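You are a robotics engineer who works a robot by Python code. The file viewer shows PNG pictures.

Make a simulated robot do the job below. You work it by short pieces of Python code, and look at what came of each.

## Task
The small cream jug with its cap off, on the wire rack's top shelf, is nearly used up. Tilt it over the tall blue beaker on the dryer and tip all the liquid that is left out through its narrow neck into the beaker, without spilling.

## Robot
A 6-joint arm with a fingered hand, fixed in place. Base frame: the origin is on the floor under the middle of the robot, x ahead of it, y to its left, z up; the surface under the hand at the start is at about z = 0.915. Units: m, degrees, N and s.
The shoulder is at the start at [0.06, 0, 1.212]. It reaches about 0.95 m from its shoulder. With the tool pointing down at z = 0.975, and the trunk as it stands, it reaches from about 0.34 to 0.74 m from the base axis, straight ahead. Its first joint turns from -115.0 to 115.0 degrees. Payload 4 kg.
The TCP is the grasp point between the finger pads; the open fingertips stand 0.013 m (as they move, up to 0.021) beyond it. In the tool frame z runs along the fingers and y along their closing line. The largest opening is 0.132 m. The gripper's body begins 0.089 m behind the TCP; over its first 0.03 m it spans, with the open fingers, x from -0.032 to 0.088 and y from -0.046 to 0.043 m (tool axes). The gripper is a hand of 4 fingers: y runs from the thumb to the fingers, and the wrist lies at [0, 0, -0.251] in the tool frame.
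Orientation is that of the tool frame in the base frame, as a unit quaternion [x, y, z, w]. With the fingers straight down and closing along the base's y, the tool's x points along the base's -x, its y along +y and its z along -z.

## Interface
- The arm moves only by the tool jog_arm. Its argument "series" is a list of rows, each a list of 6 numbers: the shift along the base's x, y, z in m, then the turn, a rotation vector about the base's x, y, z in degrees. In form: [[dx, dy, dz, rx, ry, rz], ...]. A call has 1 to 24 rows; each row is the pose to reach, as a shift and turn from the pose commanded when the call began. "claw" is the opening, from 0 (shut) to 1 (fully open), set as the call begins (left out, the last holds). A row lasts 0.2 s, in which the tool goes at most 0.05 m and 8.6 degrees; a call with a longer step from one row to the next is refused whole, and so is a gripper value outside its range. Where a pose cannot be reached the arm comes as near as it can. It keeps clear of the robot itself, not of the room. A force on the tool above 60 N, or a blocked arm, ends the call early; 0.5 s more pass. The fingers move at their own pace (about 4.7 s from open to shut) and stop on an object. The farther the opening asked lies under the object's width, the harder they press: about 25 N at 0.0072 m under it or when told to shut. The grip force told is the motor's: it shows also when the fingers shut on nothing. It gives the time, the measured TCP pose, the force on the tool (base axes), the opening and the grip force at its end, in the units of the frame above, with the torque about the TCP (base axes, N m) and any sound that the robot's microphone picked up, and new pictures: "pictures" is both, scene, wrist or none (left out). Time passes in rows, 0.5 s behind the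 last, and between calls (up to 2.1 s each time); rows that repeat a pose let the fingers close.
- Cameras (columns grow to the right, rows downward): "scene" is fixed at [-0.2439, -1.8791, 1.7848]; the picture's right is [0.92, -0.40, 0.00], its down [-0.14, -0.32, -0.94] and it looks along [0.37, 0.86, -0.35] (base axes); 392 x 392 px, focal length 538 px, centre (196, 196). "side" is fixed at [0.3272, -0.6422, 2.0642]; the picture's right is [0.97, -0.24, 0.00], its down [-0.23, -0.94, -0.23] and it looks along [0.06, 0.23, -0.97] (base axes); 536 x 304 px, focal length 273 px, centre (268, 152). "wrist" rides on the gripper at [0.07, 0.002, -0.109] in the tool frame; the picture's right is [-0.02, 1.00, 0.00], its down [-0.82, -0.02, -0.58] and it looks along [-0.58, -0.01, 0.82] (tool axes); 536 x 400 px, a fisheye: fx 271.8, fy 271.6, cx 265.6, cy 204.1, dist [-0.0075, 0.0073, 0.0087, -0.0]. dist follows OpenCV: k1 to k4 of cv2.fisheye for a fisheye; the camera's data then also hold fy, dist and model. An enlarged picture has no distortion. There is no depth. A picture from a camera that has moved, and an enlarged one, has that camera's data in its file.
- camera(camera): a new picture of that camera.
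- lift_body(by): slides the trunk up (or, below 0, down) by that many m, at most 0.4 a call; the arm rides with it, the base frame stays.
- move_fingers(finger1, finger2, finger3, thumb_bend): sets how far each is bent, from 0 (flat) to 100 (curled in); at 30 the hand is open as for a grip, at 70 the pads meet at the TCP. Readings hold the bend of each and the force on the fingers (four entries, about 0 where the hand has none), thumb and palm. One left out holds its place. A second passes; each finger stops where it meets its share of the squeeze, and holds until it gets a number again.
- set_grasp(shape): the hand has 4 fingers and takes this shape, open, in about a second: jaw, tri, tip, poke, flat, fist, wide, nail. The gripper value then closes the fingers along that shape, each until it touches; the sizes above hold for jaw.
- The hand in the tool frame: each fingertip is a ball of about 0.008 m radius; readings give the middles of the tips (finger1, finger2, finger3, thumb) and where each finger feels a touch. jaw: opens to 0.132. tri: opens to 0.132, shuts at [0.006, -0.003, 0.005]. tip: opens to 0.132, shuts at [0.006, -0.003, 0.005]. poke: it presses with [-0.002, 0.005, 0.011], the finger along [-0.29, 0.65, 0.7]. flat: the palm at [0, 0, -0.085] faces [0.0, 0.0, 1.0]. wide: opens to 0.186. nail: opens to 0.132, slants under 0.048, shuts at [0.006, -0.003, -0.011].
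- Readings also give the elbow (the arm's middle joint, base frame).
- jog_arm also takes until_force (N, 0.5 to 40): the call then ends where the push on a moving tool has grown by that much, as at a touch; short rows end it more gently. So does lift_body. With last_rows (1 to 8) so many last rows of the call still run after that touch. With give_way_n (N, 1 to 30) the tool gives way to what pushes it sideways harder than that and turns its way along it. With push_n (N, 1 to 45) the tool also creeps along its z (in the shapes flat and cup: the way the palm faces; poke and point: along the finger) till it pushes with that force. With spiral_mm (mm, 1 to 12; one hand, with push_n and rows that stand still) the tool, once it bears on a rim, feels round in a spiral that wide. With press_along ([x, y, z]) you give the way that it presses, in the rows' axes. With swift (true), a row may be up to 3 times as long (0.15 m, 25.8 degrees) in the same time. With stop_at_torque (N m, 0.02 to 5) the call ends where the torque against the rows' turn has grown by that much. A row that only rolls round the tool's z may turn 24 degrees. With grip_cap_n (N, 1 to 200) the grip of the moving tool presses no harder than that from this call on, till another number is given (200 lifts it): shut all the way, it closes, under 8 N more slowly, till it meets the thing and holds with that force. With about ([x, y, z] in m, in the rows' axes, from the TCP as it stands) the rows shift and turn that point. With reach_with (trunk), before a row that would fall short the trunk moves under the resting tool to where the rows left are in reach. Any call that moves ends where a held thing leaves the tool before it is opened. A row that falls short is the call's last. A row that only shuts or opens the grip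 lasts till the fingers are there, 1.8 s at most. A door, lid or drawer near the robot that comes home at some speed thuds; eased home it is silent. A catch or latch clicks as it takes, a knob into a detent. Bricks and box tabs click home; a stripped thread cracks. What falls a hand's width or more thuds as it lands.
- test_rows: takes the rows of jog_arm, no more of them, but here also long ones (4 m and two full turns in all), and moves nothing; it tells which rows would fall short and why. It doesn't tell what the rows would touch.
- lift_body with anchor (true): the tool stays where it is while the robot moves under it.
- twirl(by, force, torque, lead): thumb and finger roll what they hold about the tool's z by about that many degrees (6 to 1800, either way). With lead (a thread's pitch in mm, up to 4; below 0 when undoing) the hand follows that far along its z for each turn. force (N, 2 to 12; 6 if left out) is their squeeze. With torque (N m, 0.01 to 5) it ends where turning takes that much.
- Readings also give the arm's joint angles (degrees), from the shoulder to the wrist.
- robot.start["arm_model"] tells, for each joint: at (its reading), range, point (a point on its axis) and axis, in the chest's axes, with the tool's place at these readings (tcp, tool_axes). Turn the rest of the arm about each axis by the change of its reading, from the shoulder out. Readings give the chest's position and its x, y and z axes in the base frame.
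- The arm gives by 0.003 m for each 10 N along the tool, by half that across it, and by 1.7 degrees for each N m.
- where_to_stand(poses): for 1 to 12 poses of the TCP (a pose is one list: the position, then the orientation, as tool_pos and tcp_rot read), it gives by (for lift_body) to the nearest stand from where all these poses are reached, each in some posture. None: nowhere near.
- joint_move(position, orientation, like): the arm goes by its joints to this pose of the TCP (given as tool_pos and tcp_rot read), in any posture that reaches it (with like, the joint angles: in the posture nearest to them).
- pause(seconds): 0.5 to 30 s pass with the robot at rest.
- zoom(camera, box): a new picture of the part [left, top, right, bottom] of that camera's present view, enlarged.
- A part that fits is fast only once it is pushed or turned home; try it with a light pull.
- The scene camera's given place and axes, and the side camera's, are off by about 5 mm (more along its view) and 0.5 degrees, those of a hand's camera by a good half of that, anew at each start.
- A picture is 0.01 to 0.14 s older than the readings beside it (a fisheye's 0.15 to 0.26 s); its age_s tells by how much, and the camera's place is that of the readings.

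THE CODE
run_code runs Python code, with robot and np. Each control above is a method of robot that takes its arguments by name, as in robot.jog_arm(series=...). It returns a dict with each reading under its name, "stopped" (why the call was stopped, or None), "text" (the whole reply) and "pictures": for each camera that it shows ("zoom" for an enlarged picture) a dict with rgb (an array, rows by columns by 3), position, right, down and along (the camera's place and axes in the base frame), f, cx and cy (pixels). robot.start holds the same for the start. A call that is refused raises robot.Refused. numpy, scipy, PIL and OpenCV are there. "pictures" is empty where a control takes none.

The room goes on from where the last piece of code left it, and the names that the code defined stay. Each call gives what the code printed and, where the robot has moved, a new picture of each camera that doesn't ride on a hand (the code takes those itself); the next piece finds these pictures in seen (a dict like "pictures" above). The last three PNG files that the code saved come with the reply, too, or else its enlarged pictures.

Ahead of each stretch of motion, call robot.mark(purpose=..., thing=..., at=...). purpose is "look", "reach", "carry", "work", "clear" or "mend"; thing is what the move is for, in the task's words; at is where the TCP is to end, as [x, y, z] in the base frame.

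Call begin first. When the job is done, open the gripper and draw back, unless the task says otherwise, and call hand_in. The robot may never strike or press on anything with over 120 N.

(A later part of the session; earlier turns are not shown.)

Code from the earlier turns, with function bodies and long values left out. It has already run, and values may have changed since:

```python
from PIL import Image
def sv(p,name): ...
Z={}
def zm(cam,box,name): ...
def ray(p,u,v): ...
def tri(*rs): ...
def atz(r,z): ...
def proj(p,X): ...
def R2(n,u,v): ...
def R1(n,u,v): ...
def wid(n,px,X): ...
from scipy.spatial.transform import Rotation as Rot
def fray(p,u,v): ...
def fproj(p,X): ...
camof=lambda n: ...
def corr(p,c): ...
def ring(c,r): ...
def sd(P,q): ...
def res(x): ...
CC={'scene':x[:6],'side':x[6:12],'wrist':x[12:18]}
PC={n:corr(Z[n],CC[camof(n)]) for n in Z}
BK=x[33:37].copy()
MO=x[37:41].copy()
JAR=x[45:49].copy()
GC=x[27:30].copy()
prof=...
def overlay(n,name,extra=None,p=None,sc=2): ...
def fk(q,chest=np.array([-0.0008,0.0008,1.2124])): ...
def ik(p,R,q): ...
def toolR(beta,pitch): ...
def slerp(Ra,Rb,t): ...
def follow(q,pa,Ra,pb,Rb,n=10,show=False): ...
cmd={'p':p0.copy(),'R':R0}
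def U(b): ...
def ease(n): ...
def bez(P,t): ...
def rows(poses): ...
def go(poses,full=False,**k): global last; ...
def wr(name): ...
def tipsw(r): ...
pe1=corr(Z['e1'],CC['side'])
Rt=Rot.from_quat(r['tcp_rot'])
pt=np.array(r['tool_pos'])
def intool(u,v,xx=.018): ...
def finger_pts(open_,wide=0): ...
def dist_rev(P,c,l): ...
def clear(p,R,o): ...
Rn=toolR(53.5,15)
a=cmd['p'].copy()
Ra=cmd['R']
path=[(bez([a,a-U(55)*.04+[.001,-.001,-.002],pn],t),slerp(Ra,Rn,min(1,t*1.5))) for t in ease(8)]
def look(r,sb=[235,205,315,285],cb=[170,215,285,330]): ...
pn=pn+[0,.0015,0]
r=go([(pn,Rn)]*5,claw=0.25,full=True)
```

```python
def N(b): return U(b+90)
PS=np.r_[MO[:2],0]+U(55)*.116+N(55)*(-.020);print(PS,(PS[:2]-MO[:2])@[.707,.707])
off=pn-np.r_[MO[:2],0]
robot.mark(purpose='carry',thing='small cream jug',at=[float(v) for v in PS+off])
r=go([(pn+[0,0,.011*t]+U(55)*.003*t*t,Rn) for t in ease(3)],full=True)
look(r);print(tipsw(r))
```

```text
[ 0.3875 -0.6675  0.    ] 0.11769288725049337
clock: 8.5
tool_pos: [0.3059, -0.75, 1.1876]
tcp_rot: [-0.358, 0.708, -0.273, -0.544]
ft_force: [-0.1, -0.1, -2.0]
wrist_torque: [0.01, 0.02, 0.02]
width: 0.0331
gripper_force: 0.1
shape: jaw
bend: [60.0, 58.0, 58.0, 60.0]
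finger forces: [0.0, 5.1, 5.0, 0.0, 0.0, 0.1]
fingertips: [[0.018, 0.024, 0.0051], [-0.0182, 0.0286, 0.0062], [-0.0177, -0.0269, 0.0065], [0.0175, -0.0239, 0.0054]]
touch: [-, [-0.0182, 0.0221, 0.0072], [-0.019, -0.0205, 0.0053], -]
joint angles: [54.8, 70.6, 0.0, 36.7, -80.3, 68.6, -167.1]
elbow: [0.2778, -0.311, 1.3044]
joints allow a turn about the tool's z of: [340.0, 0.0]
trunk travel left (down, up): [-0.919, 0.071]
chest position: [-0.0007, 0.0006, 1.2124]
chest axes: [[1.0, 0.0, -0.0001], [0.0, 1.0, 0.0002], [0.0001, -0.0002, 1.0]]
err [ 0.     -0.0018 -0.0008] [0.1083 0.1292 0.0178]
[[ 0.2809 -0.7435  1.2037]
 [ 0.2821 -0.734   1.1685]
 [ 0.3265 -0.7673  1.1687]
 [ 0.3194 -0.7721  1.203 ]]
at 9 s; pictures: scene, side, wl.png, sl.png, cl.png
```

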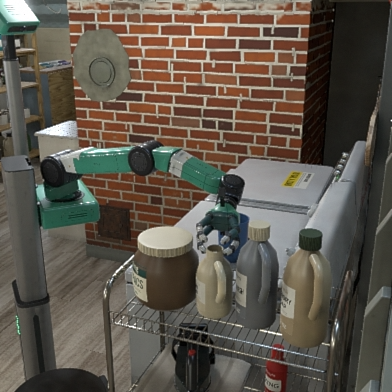

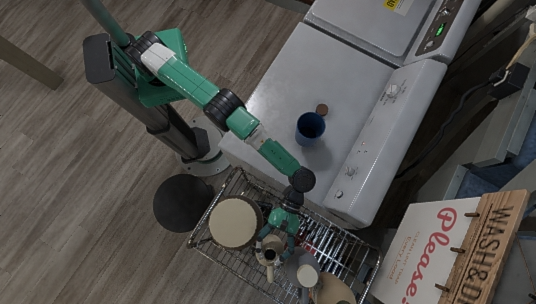

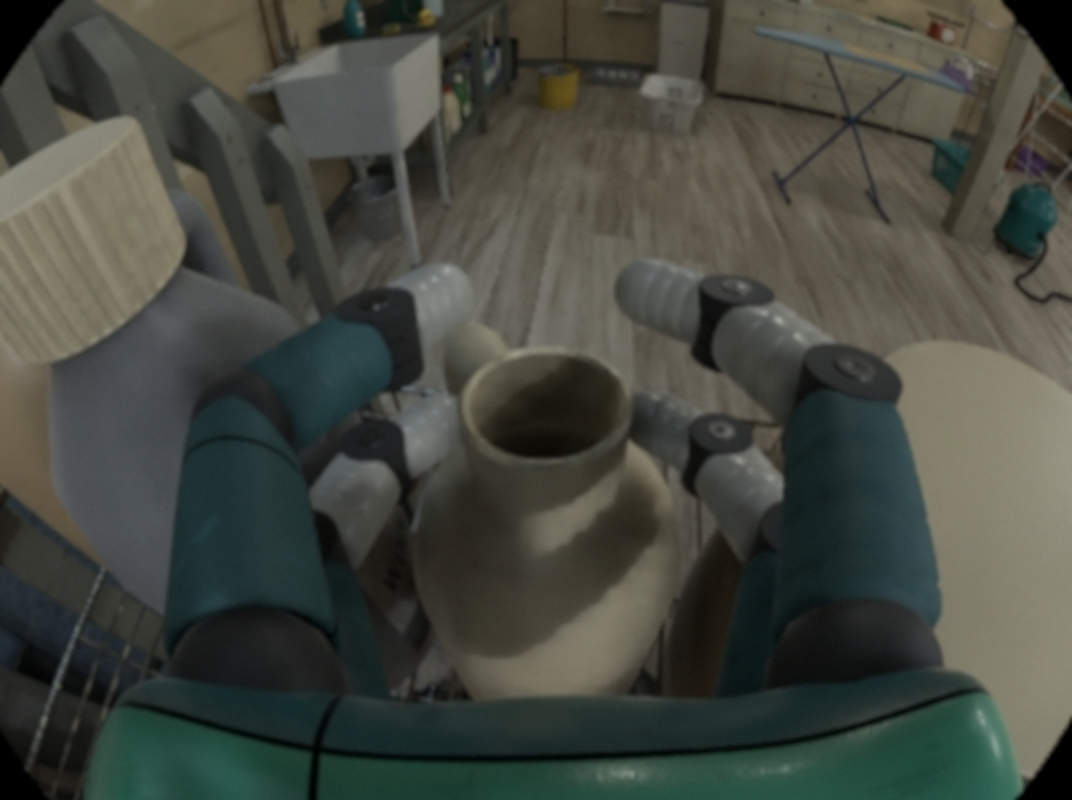

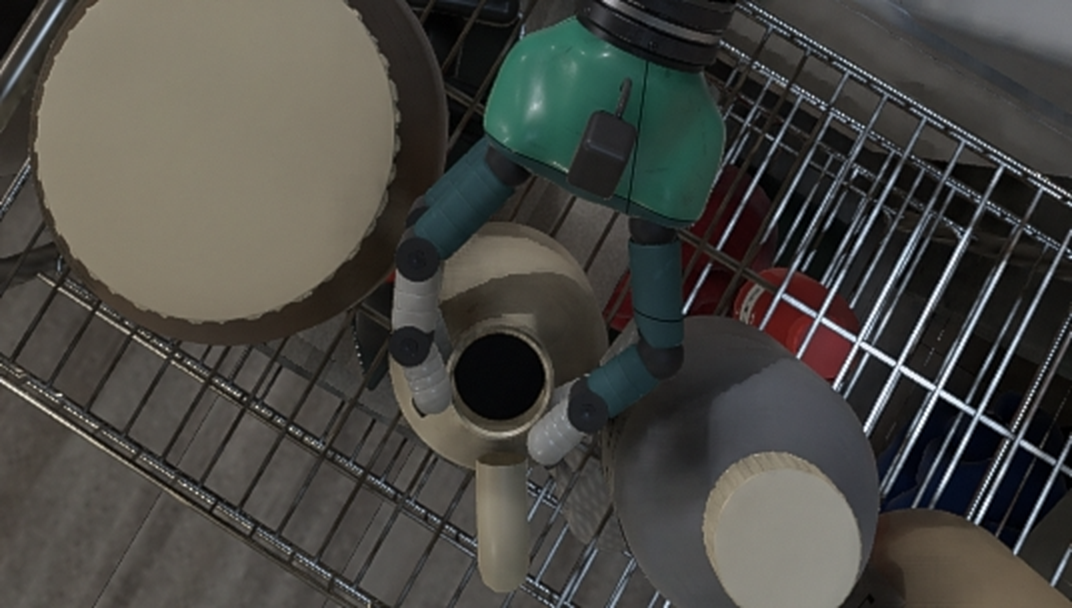

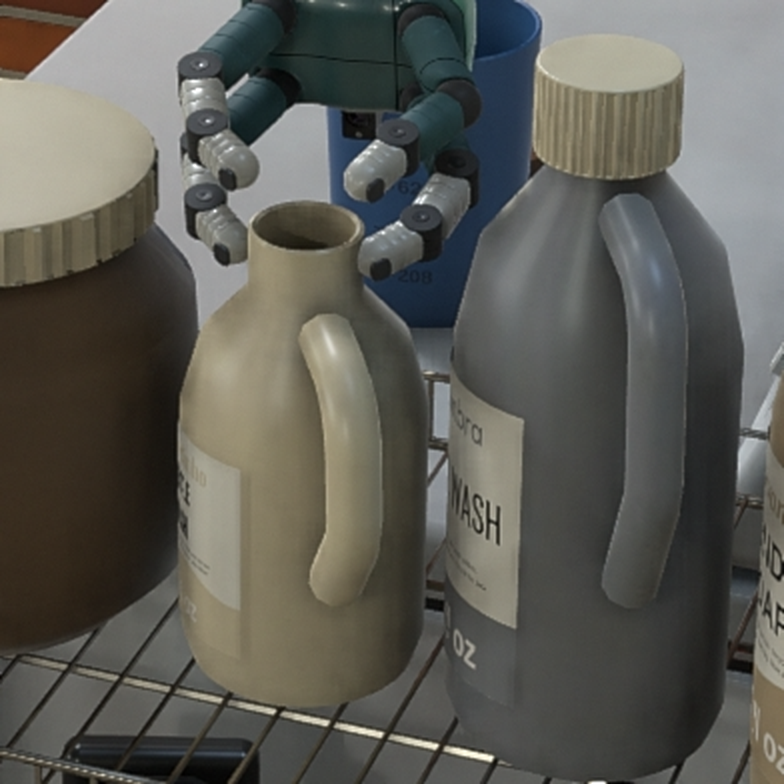

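```python
J0=np.r_[MO[:2],0]
a=cmd['p'].copy()
ctrl=[a,J0+off+U(55)*.06+N(55)*(-.002)+[0,0,.015],J0+off+U(55)*.105+N(55)*(.001)+[0,0,.015],PS+off+[0,0,.016],PS+off+[0,0,.0005]]
path=[(bez(ctrl,t),Rn) for t in ease(13)]
m=[]
for p,R in path:
    c=(p-off)[:2];h=[c+U(-103)[:2]*k for k in(.06,.07,.079)]
    cl=clear(p,R,.04)
    m.append([np.linalg.norm(c-JAR[:2])-.139,np.linalg.norm(c-GC[:2])-.1015,min(np.linalg.norm(k-GC[:2]) for k in h)-.064,cl['jar']+.002,cl['grey']])
m=np.array(m);print(m)
t=robot.test_rows(series=rows(path))['text'];print(t)
if m.min()>0.0015 and t.startswith('every'):
    r=go(path,full=True);look(r,sb=[245,190,325,270],cb=[170,205,285,320])
```

```text
[[0.0114 0.0104 0.0343 0.0054 0.0137]
 [0.009  0.0118 0.03   0.0075 0.018 ]
 [0.0066 0.0155 0.024  0.0115 0.0261]
 [0.0061 0.0218 0.018  0.0176 0.0373]
 [0.0083 0.0299 0.015  0.0251 0.0488]
 [0.0132 0.0379 0.0146 0.0334 0.0586]
 [0.0196 0.0443 0.0154 0.0424 0.0663]
 [0.026  0.0484 0.0159 0.0504 0.0714]
 [0.0314 0.0504 0.0159 0.0565 0.074 ]
 [0.0349 0.051  0.0154 0.0604 0.0749]
 [0.0366 0.0511 0.0149 0.0622 0.0744]
 [0.0371 0.051  0.0148 0.062  0.0737]
 [0.0372 0.051  0.0147 0.0617 0.0734]]
every row is in reach
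fingertips at the last pose, as now bent (base frame): [[0.363, -0.66, 1.195], [0.365, -0.652, 1.16], [0.408, -0.684, 1.16], [0.401, -0.689, 1.195]]
clock: 11.7
tool_pos: [0.3874, -0.667, 1.1796]
tcp_rot: [-0.356, 0.708, -0.274, -0.545]
ft_force: [0.2, 0.9, 2.8]
wrist_torque: [0.03, -0.02, 0.0]
width: 0.0331
gripper_force: 0.1
shape: jaw
bend: [60.0, 59.0, 59.0, 60.0]
finger forces: [0.0, 12.8, 12.3, 0.0, 0.0, 0.0]
fingertips: [[0.018, 0.024, 0.0051], [-0.0184, 0.0271, 0.0053], [-0.0178, -0.0265, 0.0049], [0.0175, -0.0239, 0.0054]]
touch: [-, [-0.0179, 0.0226, 0.0057], [-0.0189, -0.0224, 0.0047], -]
joint angles: [45.0, 68.2, 0.0, 43.9, -79.1, 76.9, -160.3]
elbow: [0.3273, -0.2639, 1.3234]
joints allow a turn about the tool's z of: [330.0, -10.0]
trunk travel left (down, up): [-0.919, 0.071]
chest position: [-0.0009, 0.0012, 1.2124]
chest axes: [[1.0, 0.0, 0.0001], [0.0, 1.0, -0.0003], [-0.0001, 0.0003, 1.0]]
err [0.0003 0.0001 0.0017] [-0.1384  0.1066 -0.1137]
at 12 s; pictures: scene, side, wl.png, sl.png, cl.png
```

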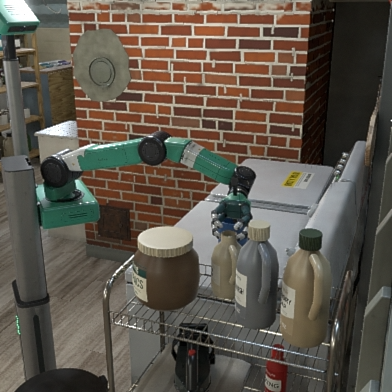

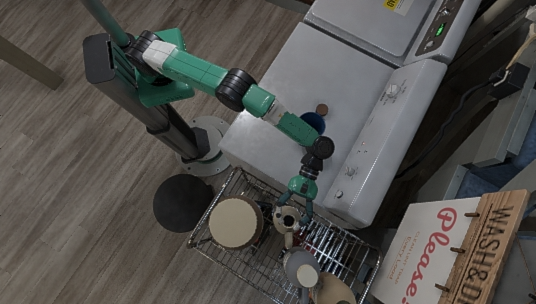

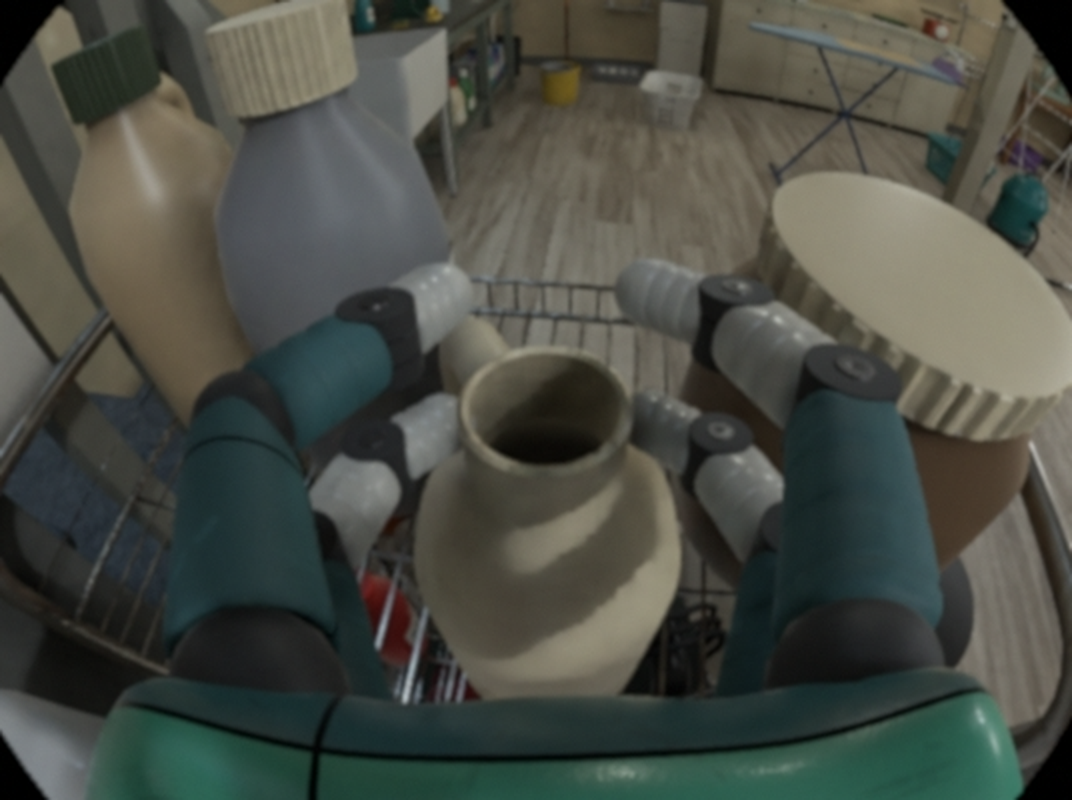

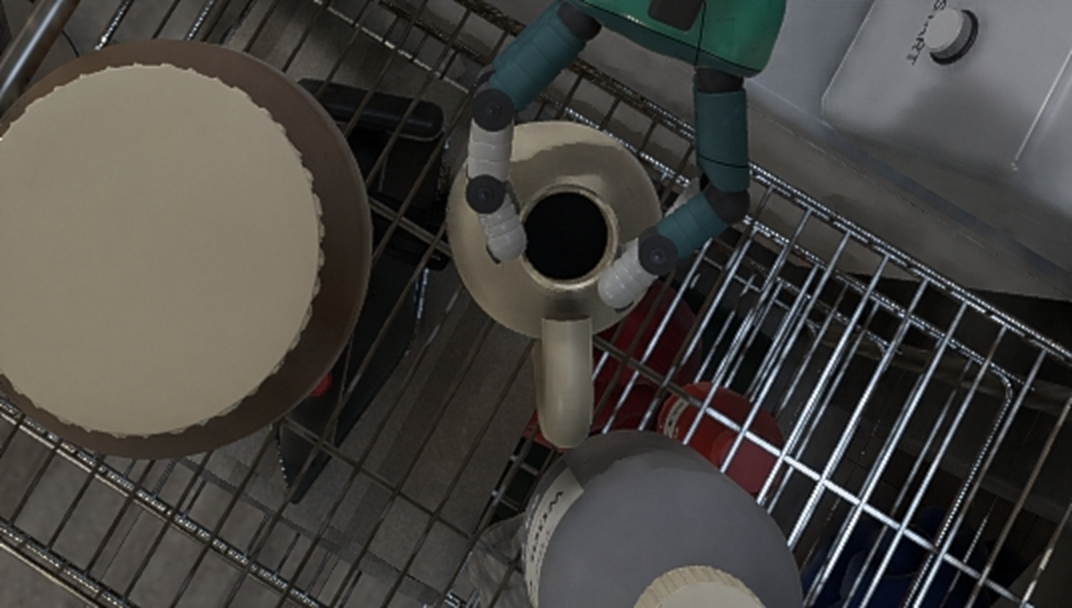

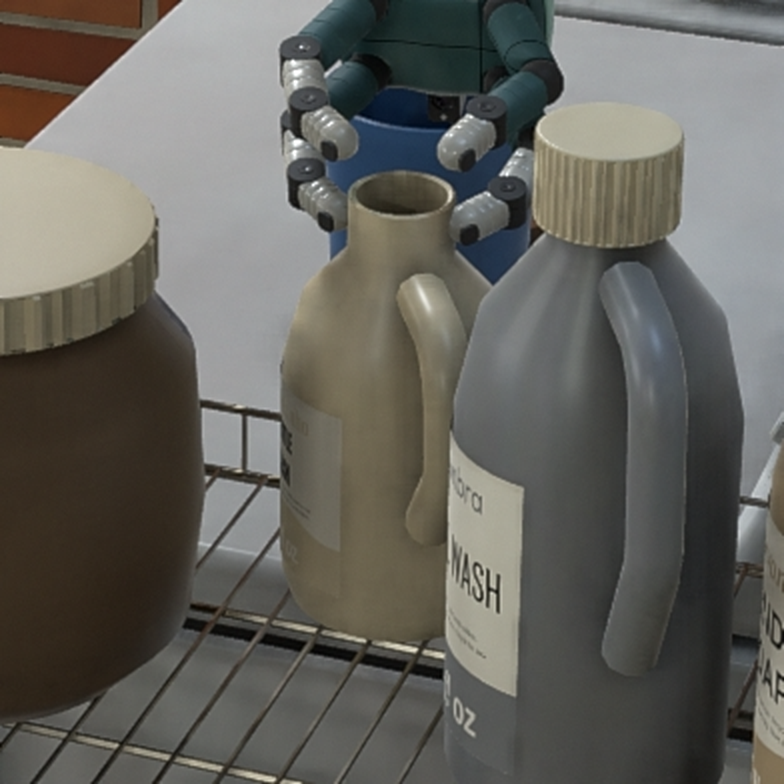

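```python
M1,e=tri(ray(PC['sl'],567/2,238/2),ray(PC['cl'],402/2,193/2));print(M1,e)
prof['jug']=(M1,prof['jug'][1])
Rb=toolR(55,15);pb=np.r_[M1[:2],1.064]-Rb.apply([0,0,.005])-U(55)*.003
a=cmd['p'].copy();Ra=cmd['R'];n=20
tt=np.arange(1,n+1)*.2
from scipy.interpolate import PchipInterpolator as PI
fr=PI([0,.6,1.2,1.8,2.4,2.8,3.2,3.6,4.0],[0,0.0,.06,.16,.29,.44,.68,.91,1])(tt)
path=[(a+(pb-a)*f,slerp(Ra,Rb,f)) for f in fr]
m=[]
for t,(p,R) in zip(tt,path):
    o=min(.114,.033+.028*t);c=clear(p,R,o);m.append(list(c.values()));print(round(t,1),round(o,3),p[2].round(3),c)
t=robot.test_rows(series=rows(path))['text'];print(t)
```

```text
[ 0.3883 -0.6669  1.1707] [np.float64(0.00011618060455286928), np.float64(0.0001161806045529924)]
0.2 0.039 1.178 {'jug': -0.0038, 'jar': 0.0599, 'grey': 0.0738}
0.4 0.044 1.178 {'jug': -0.001, 'jar': 0.0588, 'grey': 0.0724}
0.6 0.05 1.178 {'jug': 0.0018, 'jar': 0.0577, 'grey': 0.071}
0.8 0.055 1.177 {'jug': 0.0046, 'jar': 0.0562, 'grey': 0.0694}
1.0 0.061 1.174 {'jug': 0.0074, 'jar': 0.0541, 'grey': 0.0675}
1.2 0.067 1.171 {'jug': 0.0102, 'jar': 0.0514, 'grey': 0.0655}
1.4 0.072 1.168 {'jug': 0.0109, 'jar': 0.048, 'grey': 0.0636}
1.6 0.078 1.164 {'jug': 0.011, 'jar': 0.0444, 'grey': 0.0615}
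1.8 0.083 1.16 {'jug': 0.0108, 'jar': 0.0407, 'grey': 0.0595}
2.0 0.089 1.156 {'jug': 0.0106, 'jar': 0.037, 'grey': 0.0577}
2.2 0.095 1.151 {'jug': 0.0102, 'jar': 0.0331, 'grey': 0.0563}
2.4 0.1 1.145 {'jug': 0.0105, 'jar': 0.0289, 'grey': 0.0552}
2.6 0.106 1.138 {'jug': 0.0107, 'jar': 0.0243, 'grey': 0.0545}
2.8 0.111 1.128 {'jug': 0.0102, 'jar': 0.0207, 'grey': 0.0541}
3.0 0.114 1.116 {'jug': 0.0086, 'jar': 0.0198, 'grey': 0.0542}
3.2 0.114 1.101 {'jug': 0.0087, 'jar': 0.0161, 'grey': 0.0547}
3.4 0.114 1.087 {'jug': 0.0088, 'jar': 0.0151, 'grey': 0.0552}
3.6 0.114 1.075 {'jug': 0.0089, 'jar': 0.0152, 'grey': 0.0557}
3.8 0.114 1.069 {'jug': 0.009, 'jar': 0.0153, 'grey': 0.0559}
4.0 0.114 1.065 {'jug': 0.009, 'jar': 0.0154, 'grey': 0.056}
every row is in reach
fingertips at the last pose, as now bent (base frame): [[0.365, -0.659, 1.082], [0.367, -0.65, 1.048], [0.412, -0.681, 1.048], [0.404, -0.687, 1.082]]
at 12 s; pictures: scene, side
```

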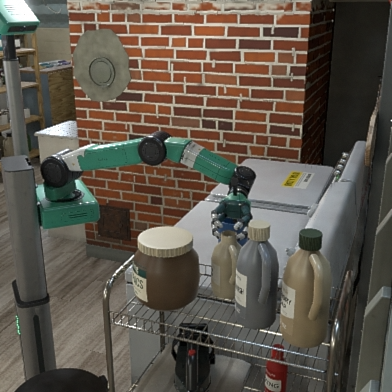

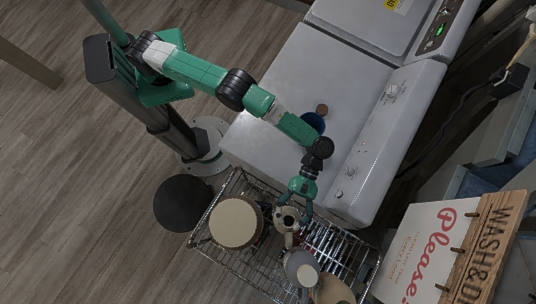

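```python
robot.mark(purpose='reach',thing='small cream jug',at=[float(v) for v in pb])
r=go(path,claw=0.86,full=True);look(r,sb=[245,180,335,270],cb=[170,205,285,320]);print(tipsw(r),tipsw(r).mean(0))
```

```text
clock: 17.1
tool_pos: [0.3891, -0.6654, 1.0655]
tcp_rot: [-0.364, 0.704, -0.28, -0.542]
ft_force: [-0.2, -0.2, -0.5]
wrist_torque: [0.05, 0.0, 0.02]
width: 0.1129
gripper_force: 0.0
shape: jaw
bend: [36.0, 36.0, 36.0, 36.0]
finger forces: [0.0, 0.1, 0.0, 0.0, 0.0, 0.0]
fingertips: [[0.018, 0.0648, 0.0053], [-0.0181, 0.0638, 0.0054], [-0.0177, -0.065, 0.0048], [0.0179, -0.0648, 0.0066]]
joint angles: [44.8, 77.4, 0.0, 45.3, -82.3, 74.0, -149.6]
elbow: [0.3337, -0.2744, 1.2624]
joints allow a turn about the tool's z of: [320.0, -20.0]
trunk travel left (down, up): [-0.919, 0.071]
chest position: [-0.0008, 0.0007, 1.2124]
chest axes: [[1.0, 0.0, 0.0], [0.0, 1.0, 0.0001], [0.0, -0.0001, 1.0]]
err [-0.0002  0.      0.0002] [-0.1315  0.1162 -0.3327]
[[ 0.3306 -0.6359  1.0816]
 [ 0.3367 -0.629   1.0466]
 [ 0.4421 -0.7031  1.0471]
 [ 0.4356 -0.7118  1.0811]] [ 0.3863 -0.6699  1.0641]
at 17 s; pictures: scene, side, wl.png, sl.png, cl.png
```

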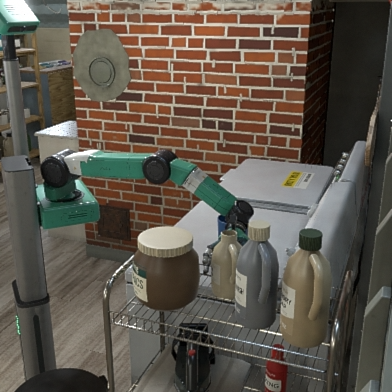

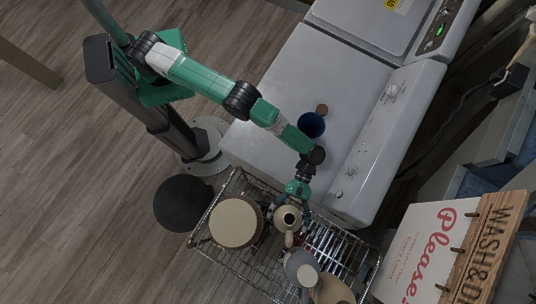

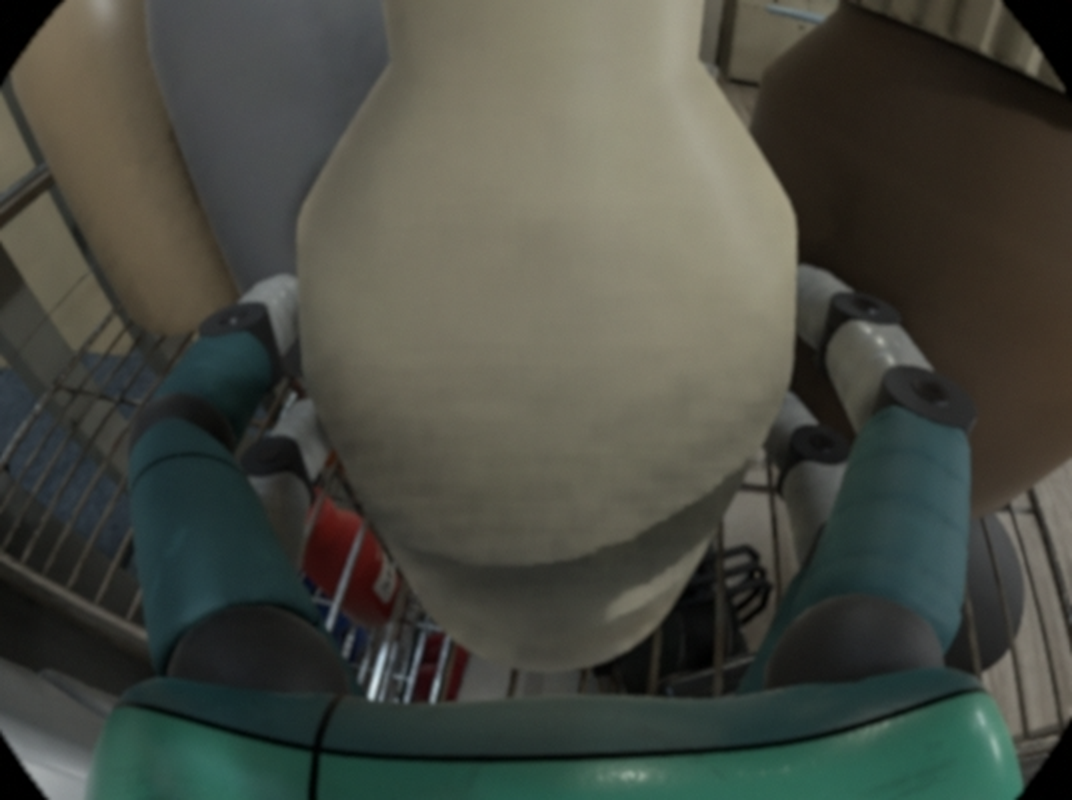

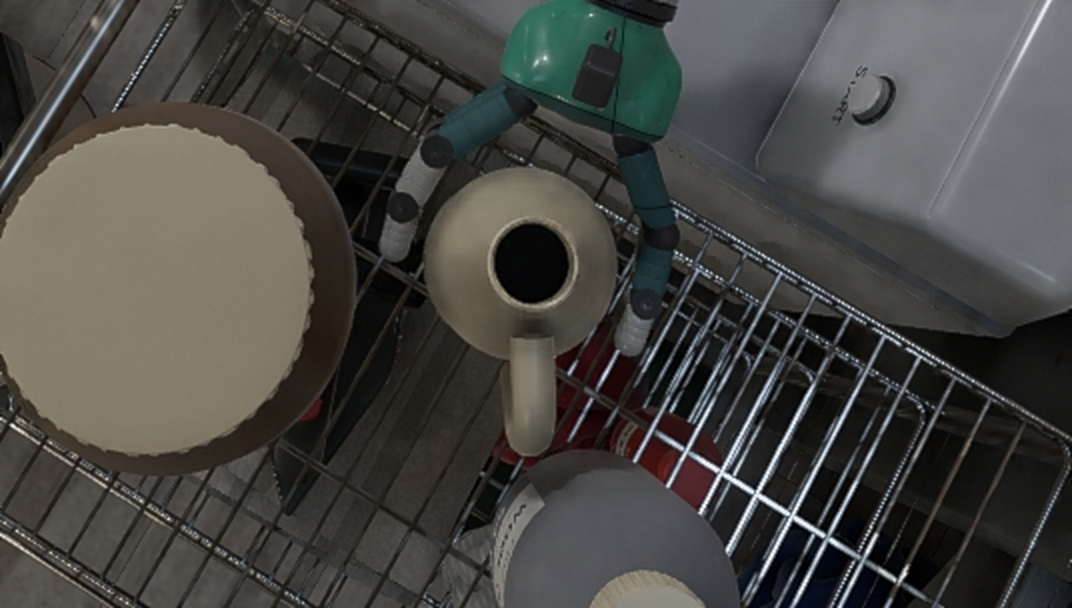

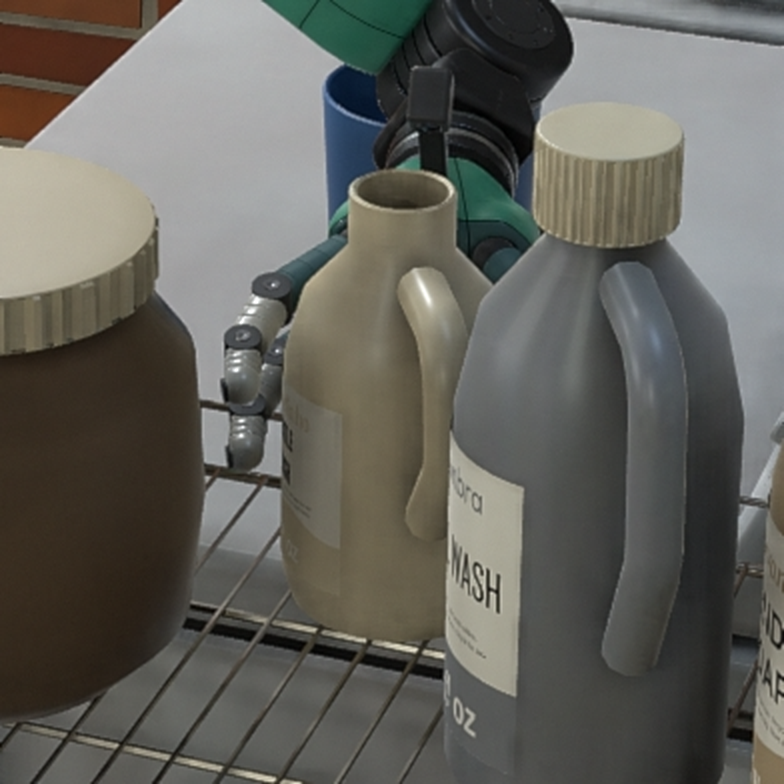

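```python
r=go([(pb,Rb)]*5,claw=0.64,full=True);look(r,sb=[255,185,325,255],cb=[190,215,280,305]);print(tipsw(r),tipsw(r).mean(0))
```

```text
clock: 19.3
tool_pos: [0.3889, -0.6652, 1.0657]
tcp_rot: [-0.365, 0.703, -0.28, -0.542]
ft_force: [-0.7, 0.8, 0.2]
mean force: [-0.18, -0.04, 0.03]
wrist_torque: [-0.02, 0.02, -0.05]
width: 0.0881
gripper_force: 12.3
shape: jaw
bend: [46.0, 44.0, 44.0, 44.0]
finger forces: [8.6, 9.5, 9.9, 0.0, 8.4, 0.0]
fingertips: [[0.0185, 0.0476, 0.0056], [-0.0176, 0.0508, 0.0061], [-0.0186, -0.0512, 0.005], [0.0183, -0.0522, 0.0054]]
touch: [[0.0184, 0.044, 0.0032], [-0.019, 0.0472, 0.002], [-0.0184, -0.0462, 0.0037], [0.0195, -0.0479, -0.0151]]
joint angles: [44.8, 77.4, 0.0, 45.4, -82.4, 74.1, -149.6]
elbow: [0.3337, -0.2744, 1.2624]
joints allow a turn about the tool's z of: [320.0, -20.0]
trunk travel left (down, up): [-0.919, 0.071]
chest position: [-0.0008, 0.0008, 1.2124]
chest axes: [[1.0, 0.0, 0.0], [0.0, 1.0, 0.0], [0.0, 0.0, 1.0]]
err [-0.0004  0.0002  0.0004] [-0.1019  0.2103 -0.2102]
[[ 0.3442 -0.6461  1.0823]
 [ 0.3466 -0.637   1.0472]
 [ 0.4307 -0.6948  1.0463]
 [ 0.4259 -0.7034  1.0819]] [ 0.3868 -0.6703  1.0644]
at 19 s; pictures: scene, side, wl.png, sl.png, cl.png
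```

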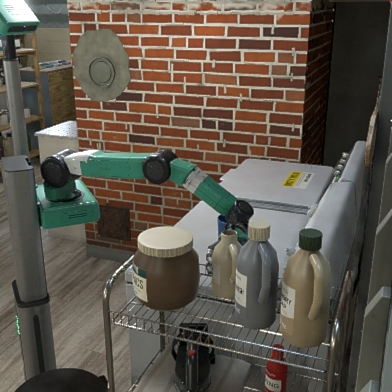

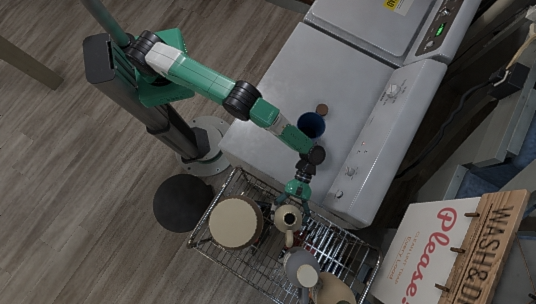

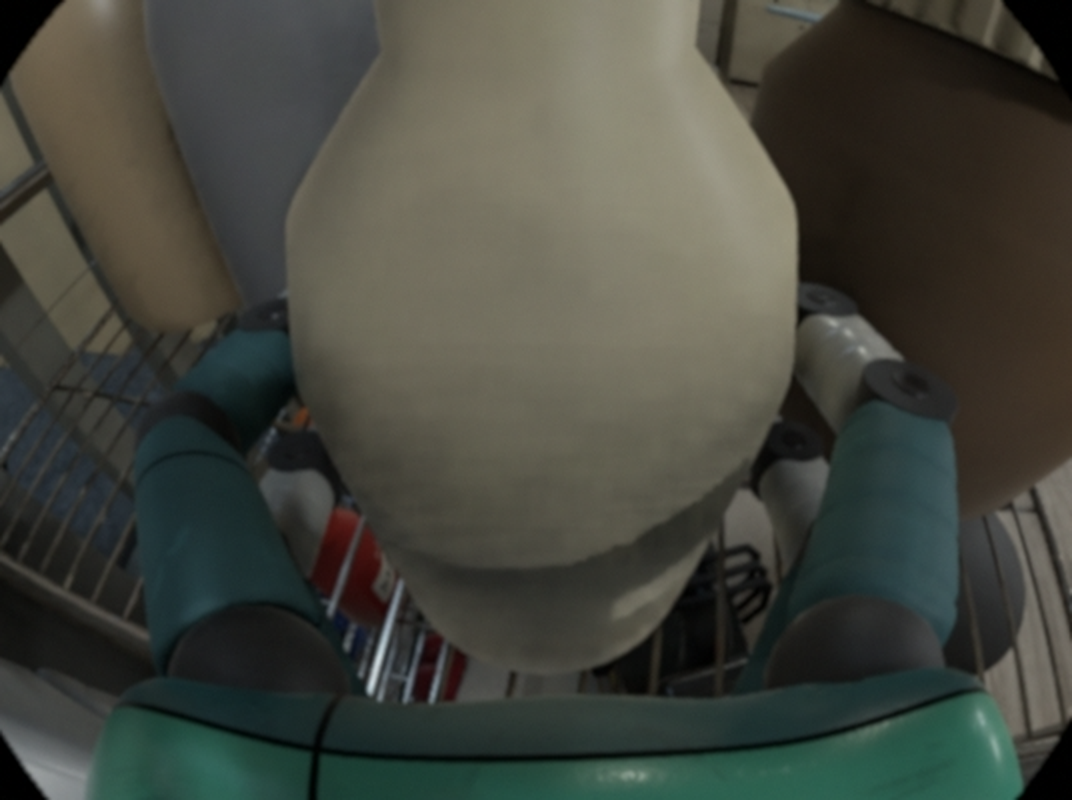

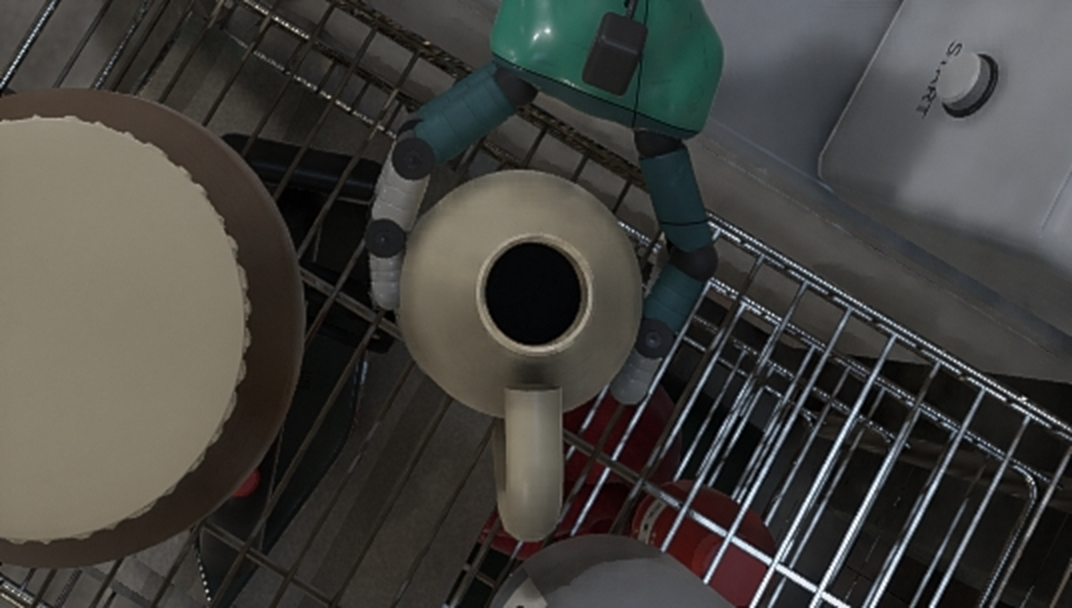

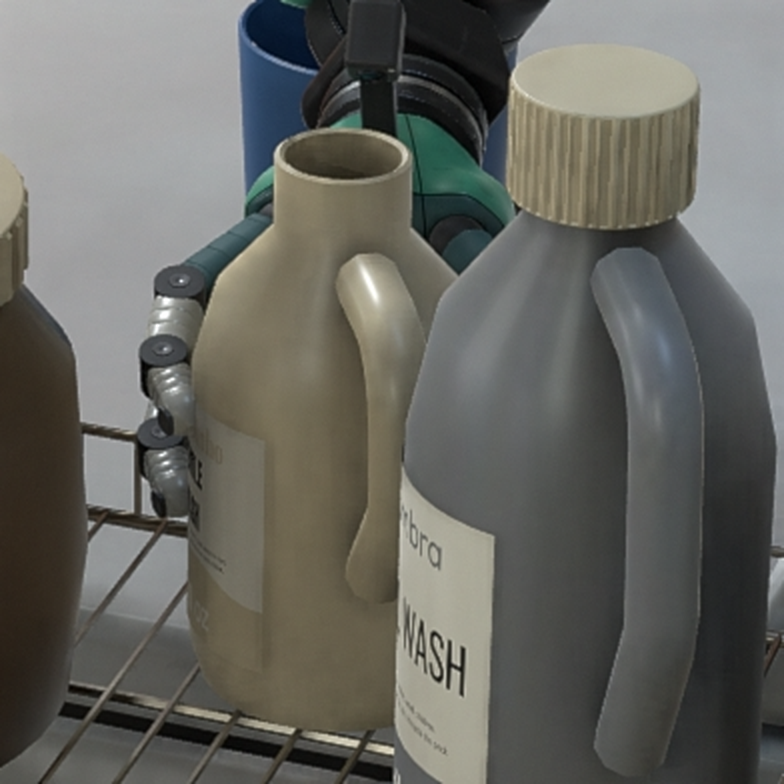

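```python
M2,e=tri(ray(PC['sl'],535/2,294/2),ray(PC['cl'],343/2,155/2));print(M2,e)
Rm=Rot.from_quat(r['tcp_rot']);pm=np.array(r['tool_pos'])
m_t=Rb.inv().apply(M2-pm);print('mouth in tool',m_t)
B2=115;axp=-U(B2);dp=np.cross(axp,[0,0,1]);Rp=toolR(B2,15);print(dp)
up_t=Rb.inv().apply([0,0,1]);d_t=Rp.inv().apply(dp);lip_t=m_t+d_t*.020
# surface points of the jug, in the tool frame
l=prof['jug'][1];zs=np.array([a for a,b in l])[::-1]-1.1693;rs=np.array([b for a,b in l])[::-1]
JP=np.array([[np.interp(z,zs,rs)*np.cos(t),np.interp(z,zs,rs)*np.sin(t),z,0] for z in np.linspace(zs[0]-.002,0,60) for t in np.linspace(0,6.283,36,endpoint=False)]+[[*(U(-103)*.079)[:2],z,.011] for z in np.linspace(-.13,-.035,8)])
JP[:,:3]=Rb.inv().apply(JP[:,:3])+m_t
HP=np.r_[finger_pts(.09),[[.07,0,-.109,.025],[0,.02,-.11,.04],[0,-.02,-.11,.04],[-.04,0,-.12,.02],[0,0,-.17,.04],[0,0,-.251,.06]]]
ALL=np.r_[JP,HP];RIM=1.065
def cl_bk(p,R):
    P=R.apply(ALL[:,:3])+p;rho=np.linalg.norm(P[:,:2]-BK[:2],axis=1)
    return (np.hypot(np.abs(rho-.0545),np.maximum(P[:,2]-RIM,0))-ALL[:,3]-.0015).min()
def ppose(th_,back,h):
    R=Rot.from_rotvec(axp*np.radians(th_))*Rp
    return np.r_[BK[:2],RIM+h]-dp*back-R.apply(lip_t),R
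q=np.array(r['joint angles']);q,_=follow(q,pb,Rb,*ppose(30,.03,.17))
for t_ in(30,40,50,60,70,80,85,90,95,100,110,120,135,150,160):
    hs=[]
    for back in(.012,.02,.028):
        for h in np.arange(.25,-.03,-.002):
            if cl_bk(*ppose(t_,back,h))<.011:break
        hs.append(round(h+.002,3))
    q,e=ik(*ppose(t_,.02,max(hs[1],.012)),q)
    print(t_,hs,q.round(0),round(e,4),ppose(t_,.02,max(hs[1],.012))[0],fk(q)[2][4])
```

```text
[ 0.3929 -0.6603  1.1687] [np.float64(0.00017152089504462626), np.float64(0.00017152089504460322)]
mouth in tool [ 0.0979 -0.0004 -0.0328]
[-0.9063 -0.4226  0.    ]
30 [np.float64(0.154), np.float64(0.144), np.float64(0.144)] [  13.   48.    0.  107. -128.   60.  -79.] 0.0 [ 0.6551 -0.3116  1.1296] [ 0.523  -0.1053  1.1859]
40 [np.float64(0.138), np.float64(0.134), np.float64(0.126)] [  13.   49.    0.  106. -131.   61.  -68.] 0.0 [ 0.6667 -0.3062  1.1326] [ 0.5261 -0.1038  1.1824]
50 [np.float64(0.106), np.float64(0.106), np.float64(0.104)] [  12.   52.    0.  105. -134.   64.  -55.] 0.0 [ 0.676  -0.3019  1.1198] [ 0.5282 -0.1029  1.1615]
60 [np.float64(0.096), np.float64(0.092), np.float64(0.054)] [  12.   53.    0.  105. -136.   66.  -44.] 0.0 [ 0.6828 -0.2987  1.1224] [ 0.5291 -0.1024  1.1549]
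70 [np.float64(0.076), np.float64(0.048), np.float64(0.04)] [  12.   57.    0.  104. -139.   70.  -32.] 0.0 [ 0.6869 -0.2968  1.0961] [ 0.5288 -0.1025  1.1183]
80 [np.float64(0.042), np.float64(0.036), np.float64(0.028)] [  13.   58.    0.  104. -140.   73.  -21.] 0.0 [ 0.6881 -0.2962  1.1024] [ 0.5274 -0.1032  1.1136]
85 [np.float64(0.036), np.float64(0.03), np.float64(0.024)] [  13.   58.    0.  104. -141.   75.  -16.] 0.0 [ 0.6877 -0.2964  1.1055] [ 0.5263 -0.1037  1.1111]
90 [np.float64(0.032), np.float64(0.026), np.float64(0.02)] [  13.   58.    0.  104. -141.   76.  -11.] 0.0 [ 0.6865 -0.297   1.1106] [ 0.5249 -0.1044  1.1105]
95 [np.float64(0.026), np.float64(0.022), np.float64(0.016)] [  13.   58.    0.  104. -142.   78.   -6.] 0.0 [ 0.6846 -0.2979  1.1155] [ 0.5232 -0.1052  1.1097]
100 [np.float64(0.022), np.float64(0.018), np.float64(0.014)] [  13.   58.    0.  105. -142.   79.   -1.] 0.0 [ 0.682  -0.2991  1.1202] [ 0.5213 -0.1061  1.1088]
110 [np.float64(0.014), np.float64(0.01), np.float64(0.008)] [  13.   58.    0.  106. -142.   82.   10.] 0.0 [ 0.6748 -0.3024  1.1306] [ 0.5168 -0.1082  1.1083]
120 [np.float64(0.006), np.float64(0.006), np.float64(0.004)] [  14.   57.    0.  107. -142.   85.   19.] 0.0 [ 0.6651 -0.307   1.1455] [ 0.5114 -0.1107  1.1128]
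135 [np.float64(0.008), np.float64(0.008), np.float64(0.006)] [  15.   56.    0.  109. -141.   89.   35.] 0.0 [ 0.6466 -0.3156  1.1637] [ 0.5023 -0.1149  1.1176]
150 [np.float64(0.012), np.float64(0.012), np.float64(0.01)] [  16.   56.    0.  111. -139.   93.   50.] 0.0 [ 0.6244 -0.3259  1.176 ] [ 0.4924 -0.1195  1.1196]
160 [np.float64(0.014), np.float64(0.014), np.float64(0.014)] [  16.   55.    0.  112. -138.   95.   60.] 0.0 [ 0.6084 -0.3334  1.1825] [ 0.4856 -0.1227  1.1213]
at 19 s; pictures: none, as the robot has not moved
```

```python
pe,Re=ppose(50,.030,.125)
def sm(t,a,b):
    x=np.clip((t-a)/(b-a),0,1);return x*x*(3-2*x)
def arc(ctrl,n,acc=.22):
    T=np.linspace(0,1,600);P=np.array([bez(ctrl,t) for t in T]);S=np.r_[0,np.cumsum(np.linalg.norm(np.diff(P,axis=0),axis=1))]
    v=np.minimum(1,np.minimum(T,1-T)/acc);c=np.cumsum(v);c/=c[-1]
    f=np.interp(np.linspace(0,1,n+1)[1:],T,c)
    return [bez(ctrl,t) for t in np.interp(f*S[-1],S,T)],f
cc=[pb,pb+[0,0,.17],pb+[.03,.05,.13],pe+[-.16,-.07,.055],pe+[-.03,-.012,.07],pe]
PP,ff=arc(cc,24)
def Rc(t):
    b=55+(B2-55)*sm(t,.12,.85);return Rot.from_rotvec(-U(b)*np.radians(50*sm(t,.52,1)))*toolR(b,15)
path=[(p,Rc(t)) for p,t in zip(PP,np.linspace(0,1,25)[1:])]
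def audit(path):
    out=[];pa,Ra=cmd['p'],cmd['R']
    for p,R in path:
        P=R.apply(ALL[:,:3])+p
        rail=(np.hypot((P[:,:2]-MO[:2])@[.707,.707]-.2,np.maximum(P[:,2]-1.018,0))-ALL[:,3]).min()
        con=(np.hypot(np.maximum(-((P[:,:2]-[.753,-.475])@[.71,-.70])-.03,0),np.maximum(P[:,2]-1.11,0))-ALL[:,3]).min()
        out.append([cl_bk(p,R),rail,con,(dist_rev(P,*prof['jar'])-ALL[:,3]).min(),(dist_rev(P,*prof['grey'])-ALL[:,3]).min(),np.linalg.norm(p-pa),np.degrees((R*Ra.inv()).magnitude())]);pa,Ra=p,R
    return np.array(out)
m=audit(path);print(m.round(3))
t=robot.test_rows(series=rows(path))['text'];print(t)
if m[:,:5].min()>0.012 and t.startswith('every') and m[:,6].max()<8.5 and m[:,5].max()<.05:
    robot.mark(purpose='carry',thing='small cream jug',at=[float(v) for v in pe])
    r=go(path,full=True);look(r,sb=[285,80,365,160],cb=[200,150,310,260])
```

```text
[[0.041 0.026 0.029 0.026 0.02  0.003 0.   ]
 [0.047 0.026 0.029 0.026 0.02  0.009 0.   ]
 [0.058 0.025 0.029 0.026 0.02  0.015 0.008]
 [0.073 0.03  0.032 0.031 0.022 0.021 0.696]
 [0.091 0.043 0.037 0.035 0.026 0.027 1.719]
 [0.109 0.063 0.052 0.05  0.04  0.031 2.608]
 [0.121 0.079 0.064 0.063 0.064 0.031 3.363]
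 [0.128 0.088 0.072 0.081 0.093 0.031 3.984]
 [0.125 0.093 0.078 0.101 0.125 0.031 4.471]
 [0.115 0.097 0.083 0.125 0.158 0.031 4.825]
 [0.103 0.109 0.086 0.149 0.193 0.031 5.044]
 [0.077 0.126 0.088 0.176 0.228 0.031 5.13 ]
 [0.056 0.147 0.09  0.203 0.264 0.031 5.091]
 [0.047 0.172 0.092 0.229 0.3   0.031 5.325]
 [0.043 0.201 0.093 0.256 0.337 0.031 5.921]
 [0.036 0.232 0.094 0.284 0.365 0.031 6.503]
 [0.034 0.262 0.095 0.309 0.389 0.031 6.885]
 [0.029 0.287 0.094 0.334 0.415 0.031 6.986]
 [0.023 0.307 0.09  0.361 0.44  0.031 6.777]
 [0.041 0.323 0.083 0.385 0.462 0.026 6.262]
 [0.037 0.334 0.076 0.4   0.469 0.02  5.493]
 [0.033 0.34  0.069 0.401 0.471 0.015 4.409]
 [0.033 0.343 0.065 0.4   0.471 0.009 2.933]
 [0.033 0.344 0.063 0.4   0.471 0.003 1.065]]
every row is in reach
fingertips at the last pose, as now bent (base frame): [[0.651, -0.325, 1.113], [0.669, -0.306, 1.088], [0.728, -0.278, 1.167], [0.71, -0.298, 1.191]]
clock: 24.5
tool_pos: [0.6865, -0.2987, 1.1394]
tcp_rot: [0.468, -0.603, 0.646, 0.015]
ft_force: [-0.7, 0.2, -2.1]
wrist_torque: [-0.03, 0.06, -0.03]
width: 0.0873
gripper_force: 10.5
shape: jaw
bend: [46.0, 44.0, 44.0, 44.0]
finger forces: [7.8, 8.4, 8.3, 0.0, 6.8, 0.0]
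fingertips: [[0.0177, 0.0481, 0.0054], [-0.0175, 0.0519, 0.0049], [-0.0181, -0.0506, 0.0069], [0.0183, -0.0522, 0.0054]]
touch: [[0.0178, 0.0427, 0.0031], [-0.0192, 0.0472, 0.0021], [-0.0194, -0.046, 0.0038], [0.0189, -0.0487, -0.0138]]
joint angles: [11.6, 50.2, 0.0, 103.9, -131.6, 62.0, -58.5]
elbow: [0.3765, -0.0646, 1.4318]
joints allow a turn about the tool's z of: [230.0, -110.0]
trunk travel left (down, up): [-0.919, 0.071]
chest position: [-0.0006, 0.0007, 1.2124]
chest axes: [[1.0, 0.0, -0.0002], [0.0, 1.0, 0.0001], [0.0002, -0.0001, 1.0]]
err [ 0.0014 -0.0011  0.0006] [-0.1318  0.0507 -0.0939]
at 25 s; pictures: scene, side, wl.png, sl.png, cl.png
```

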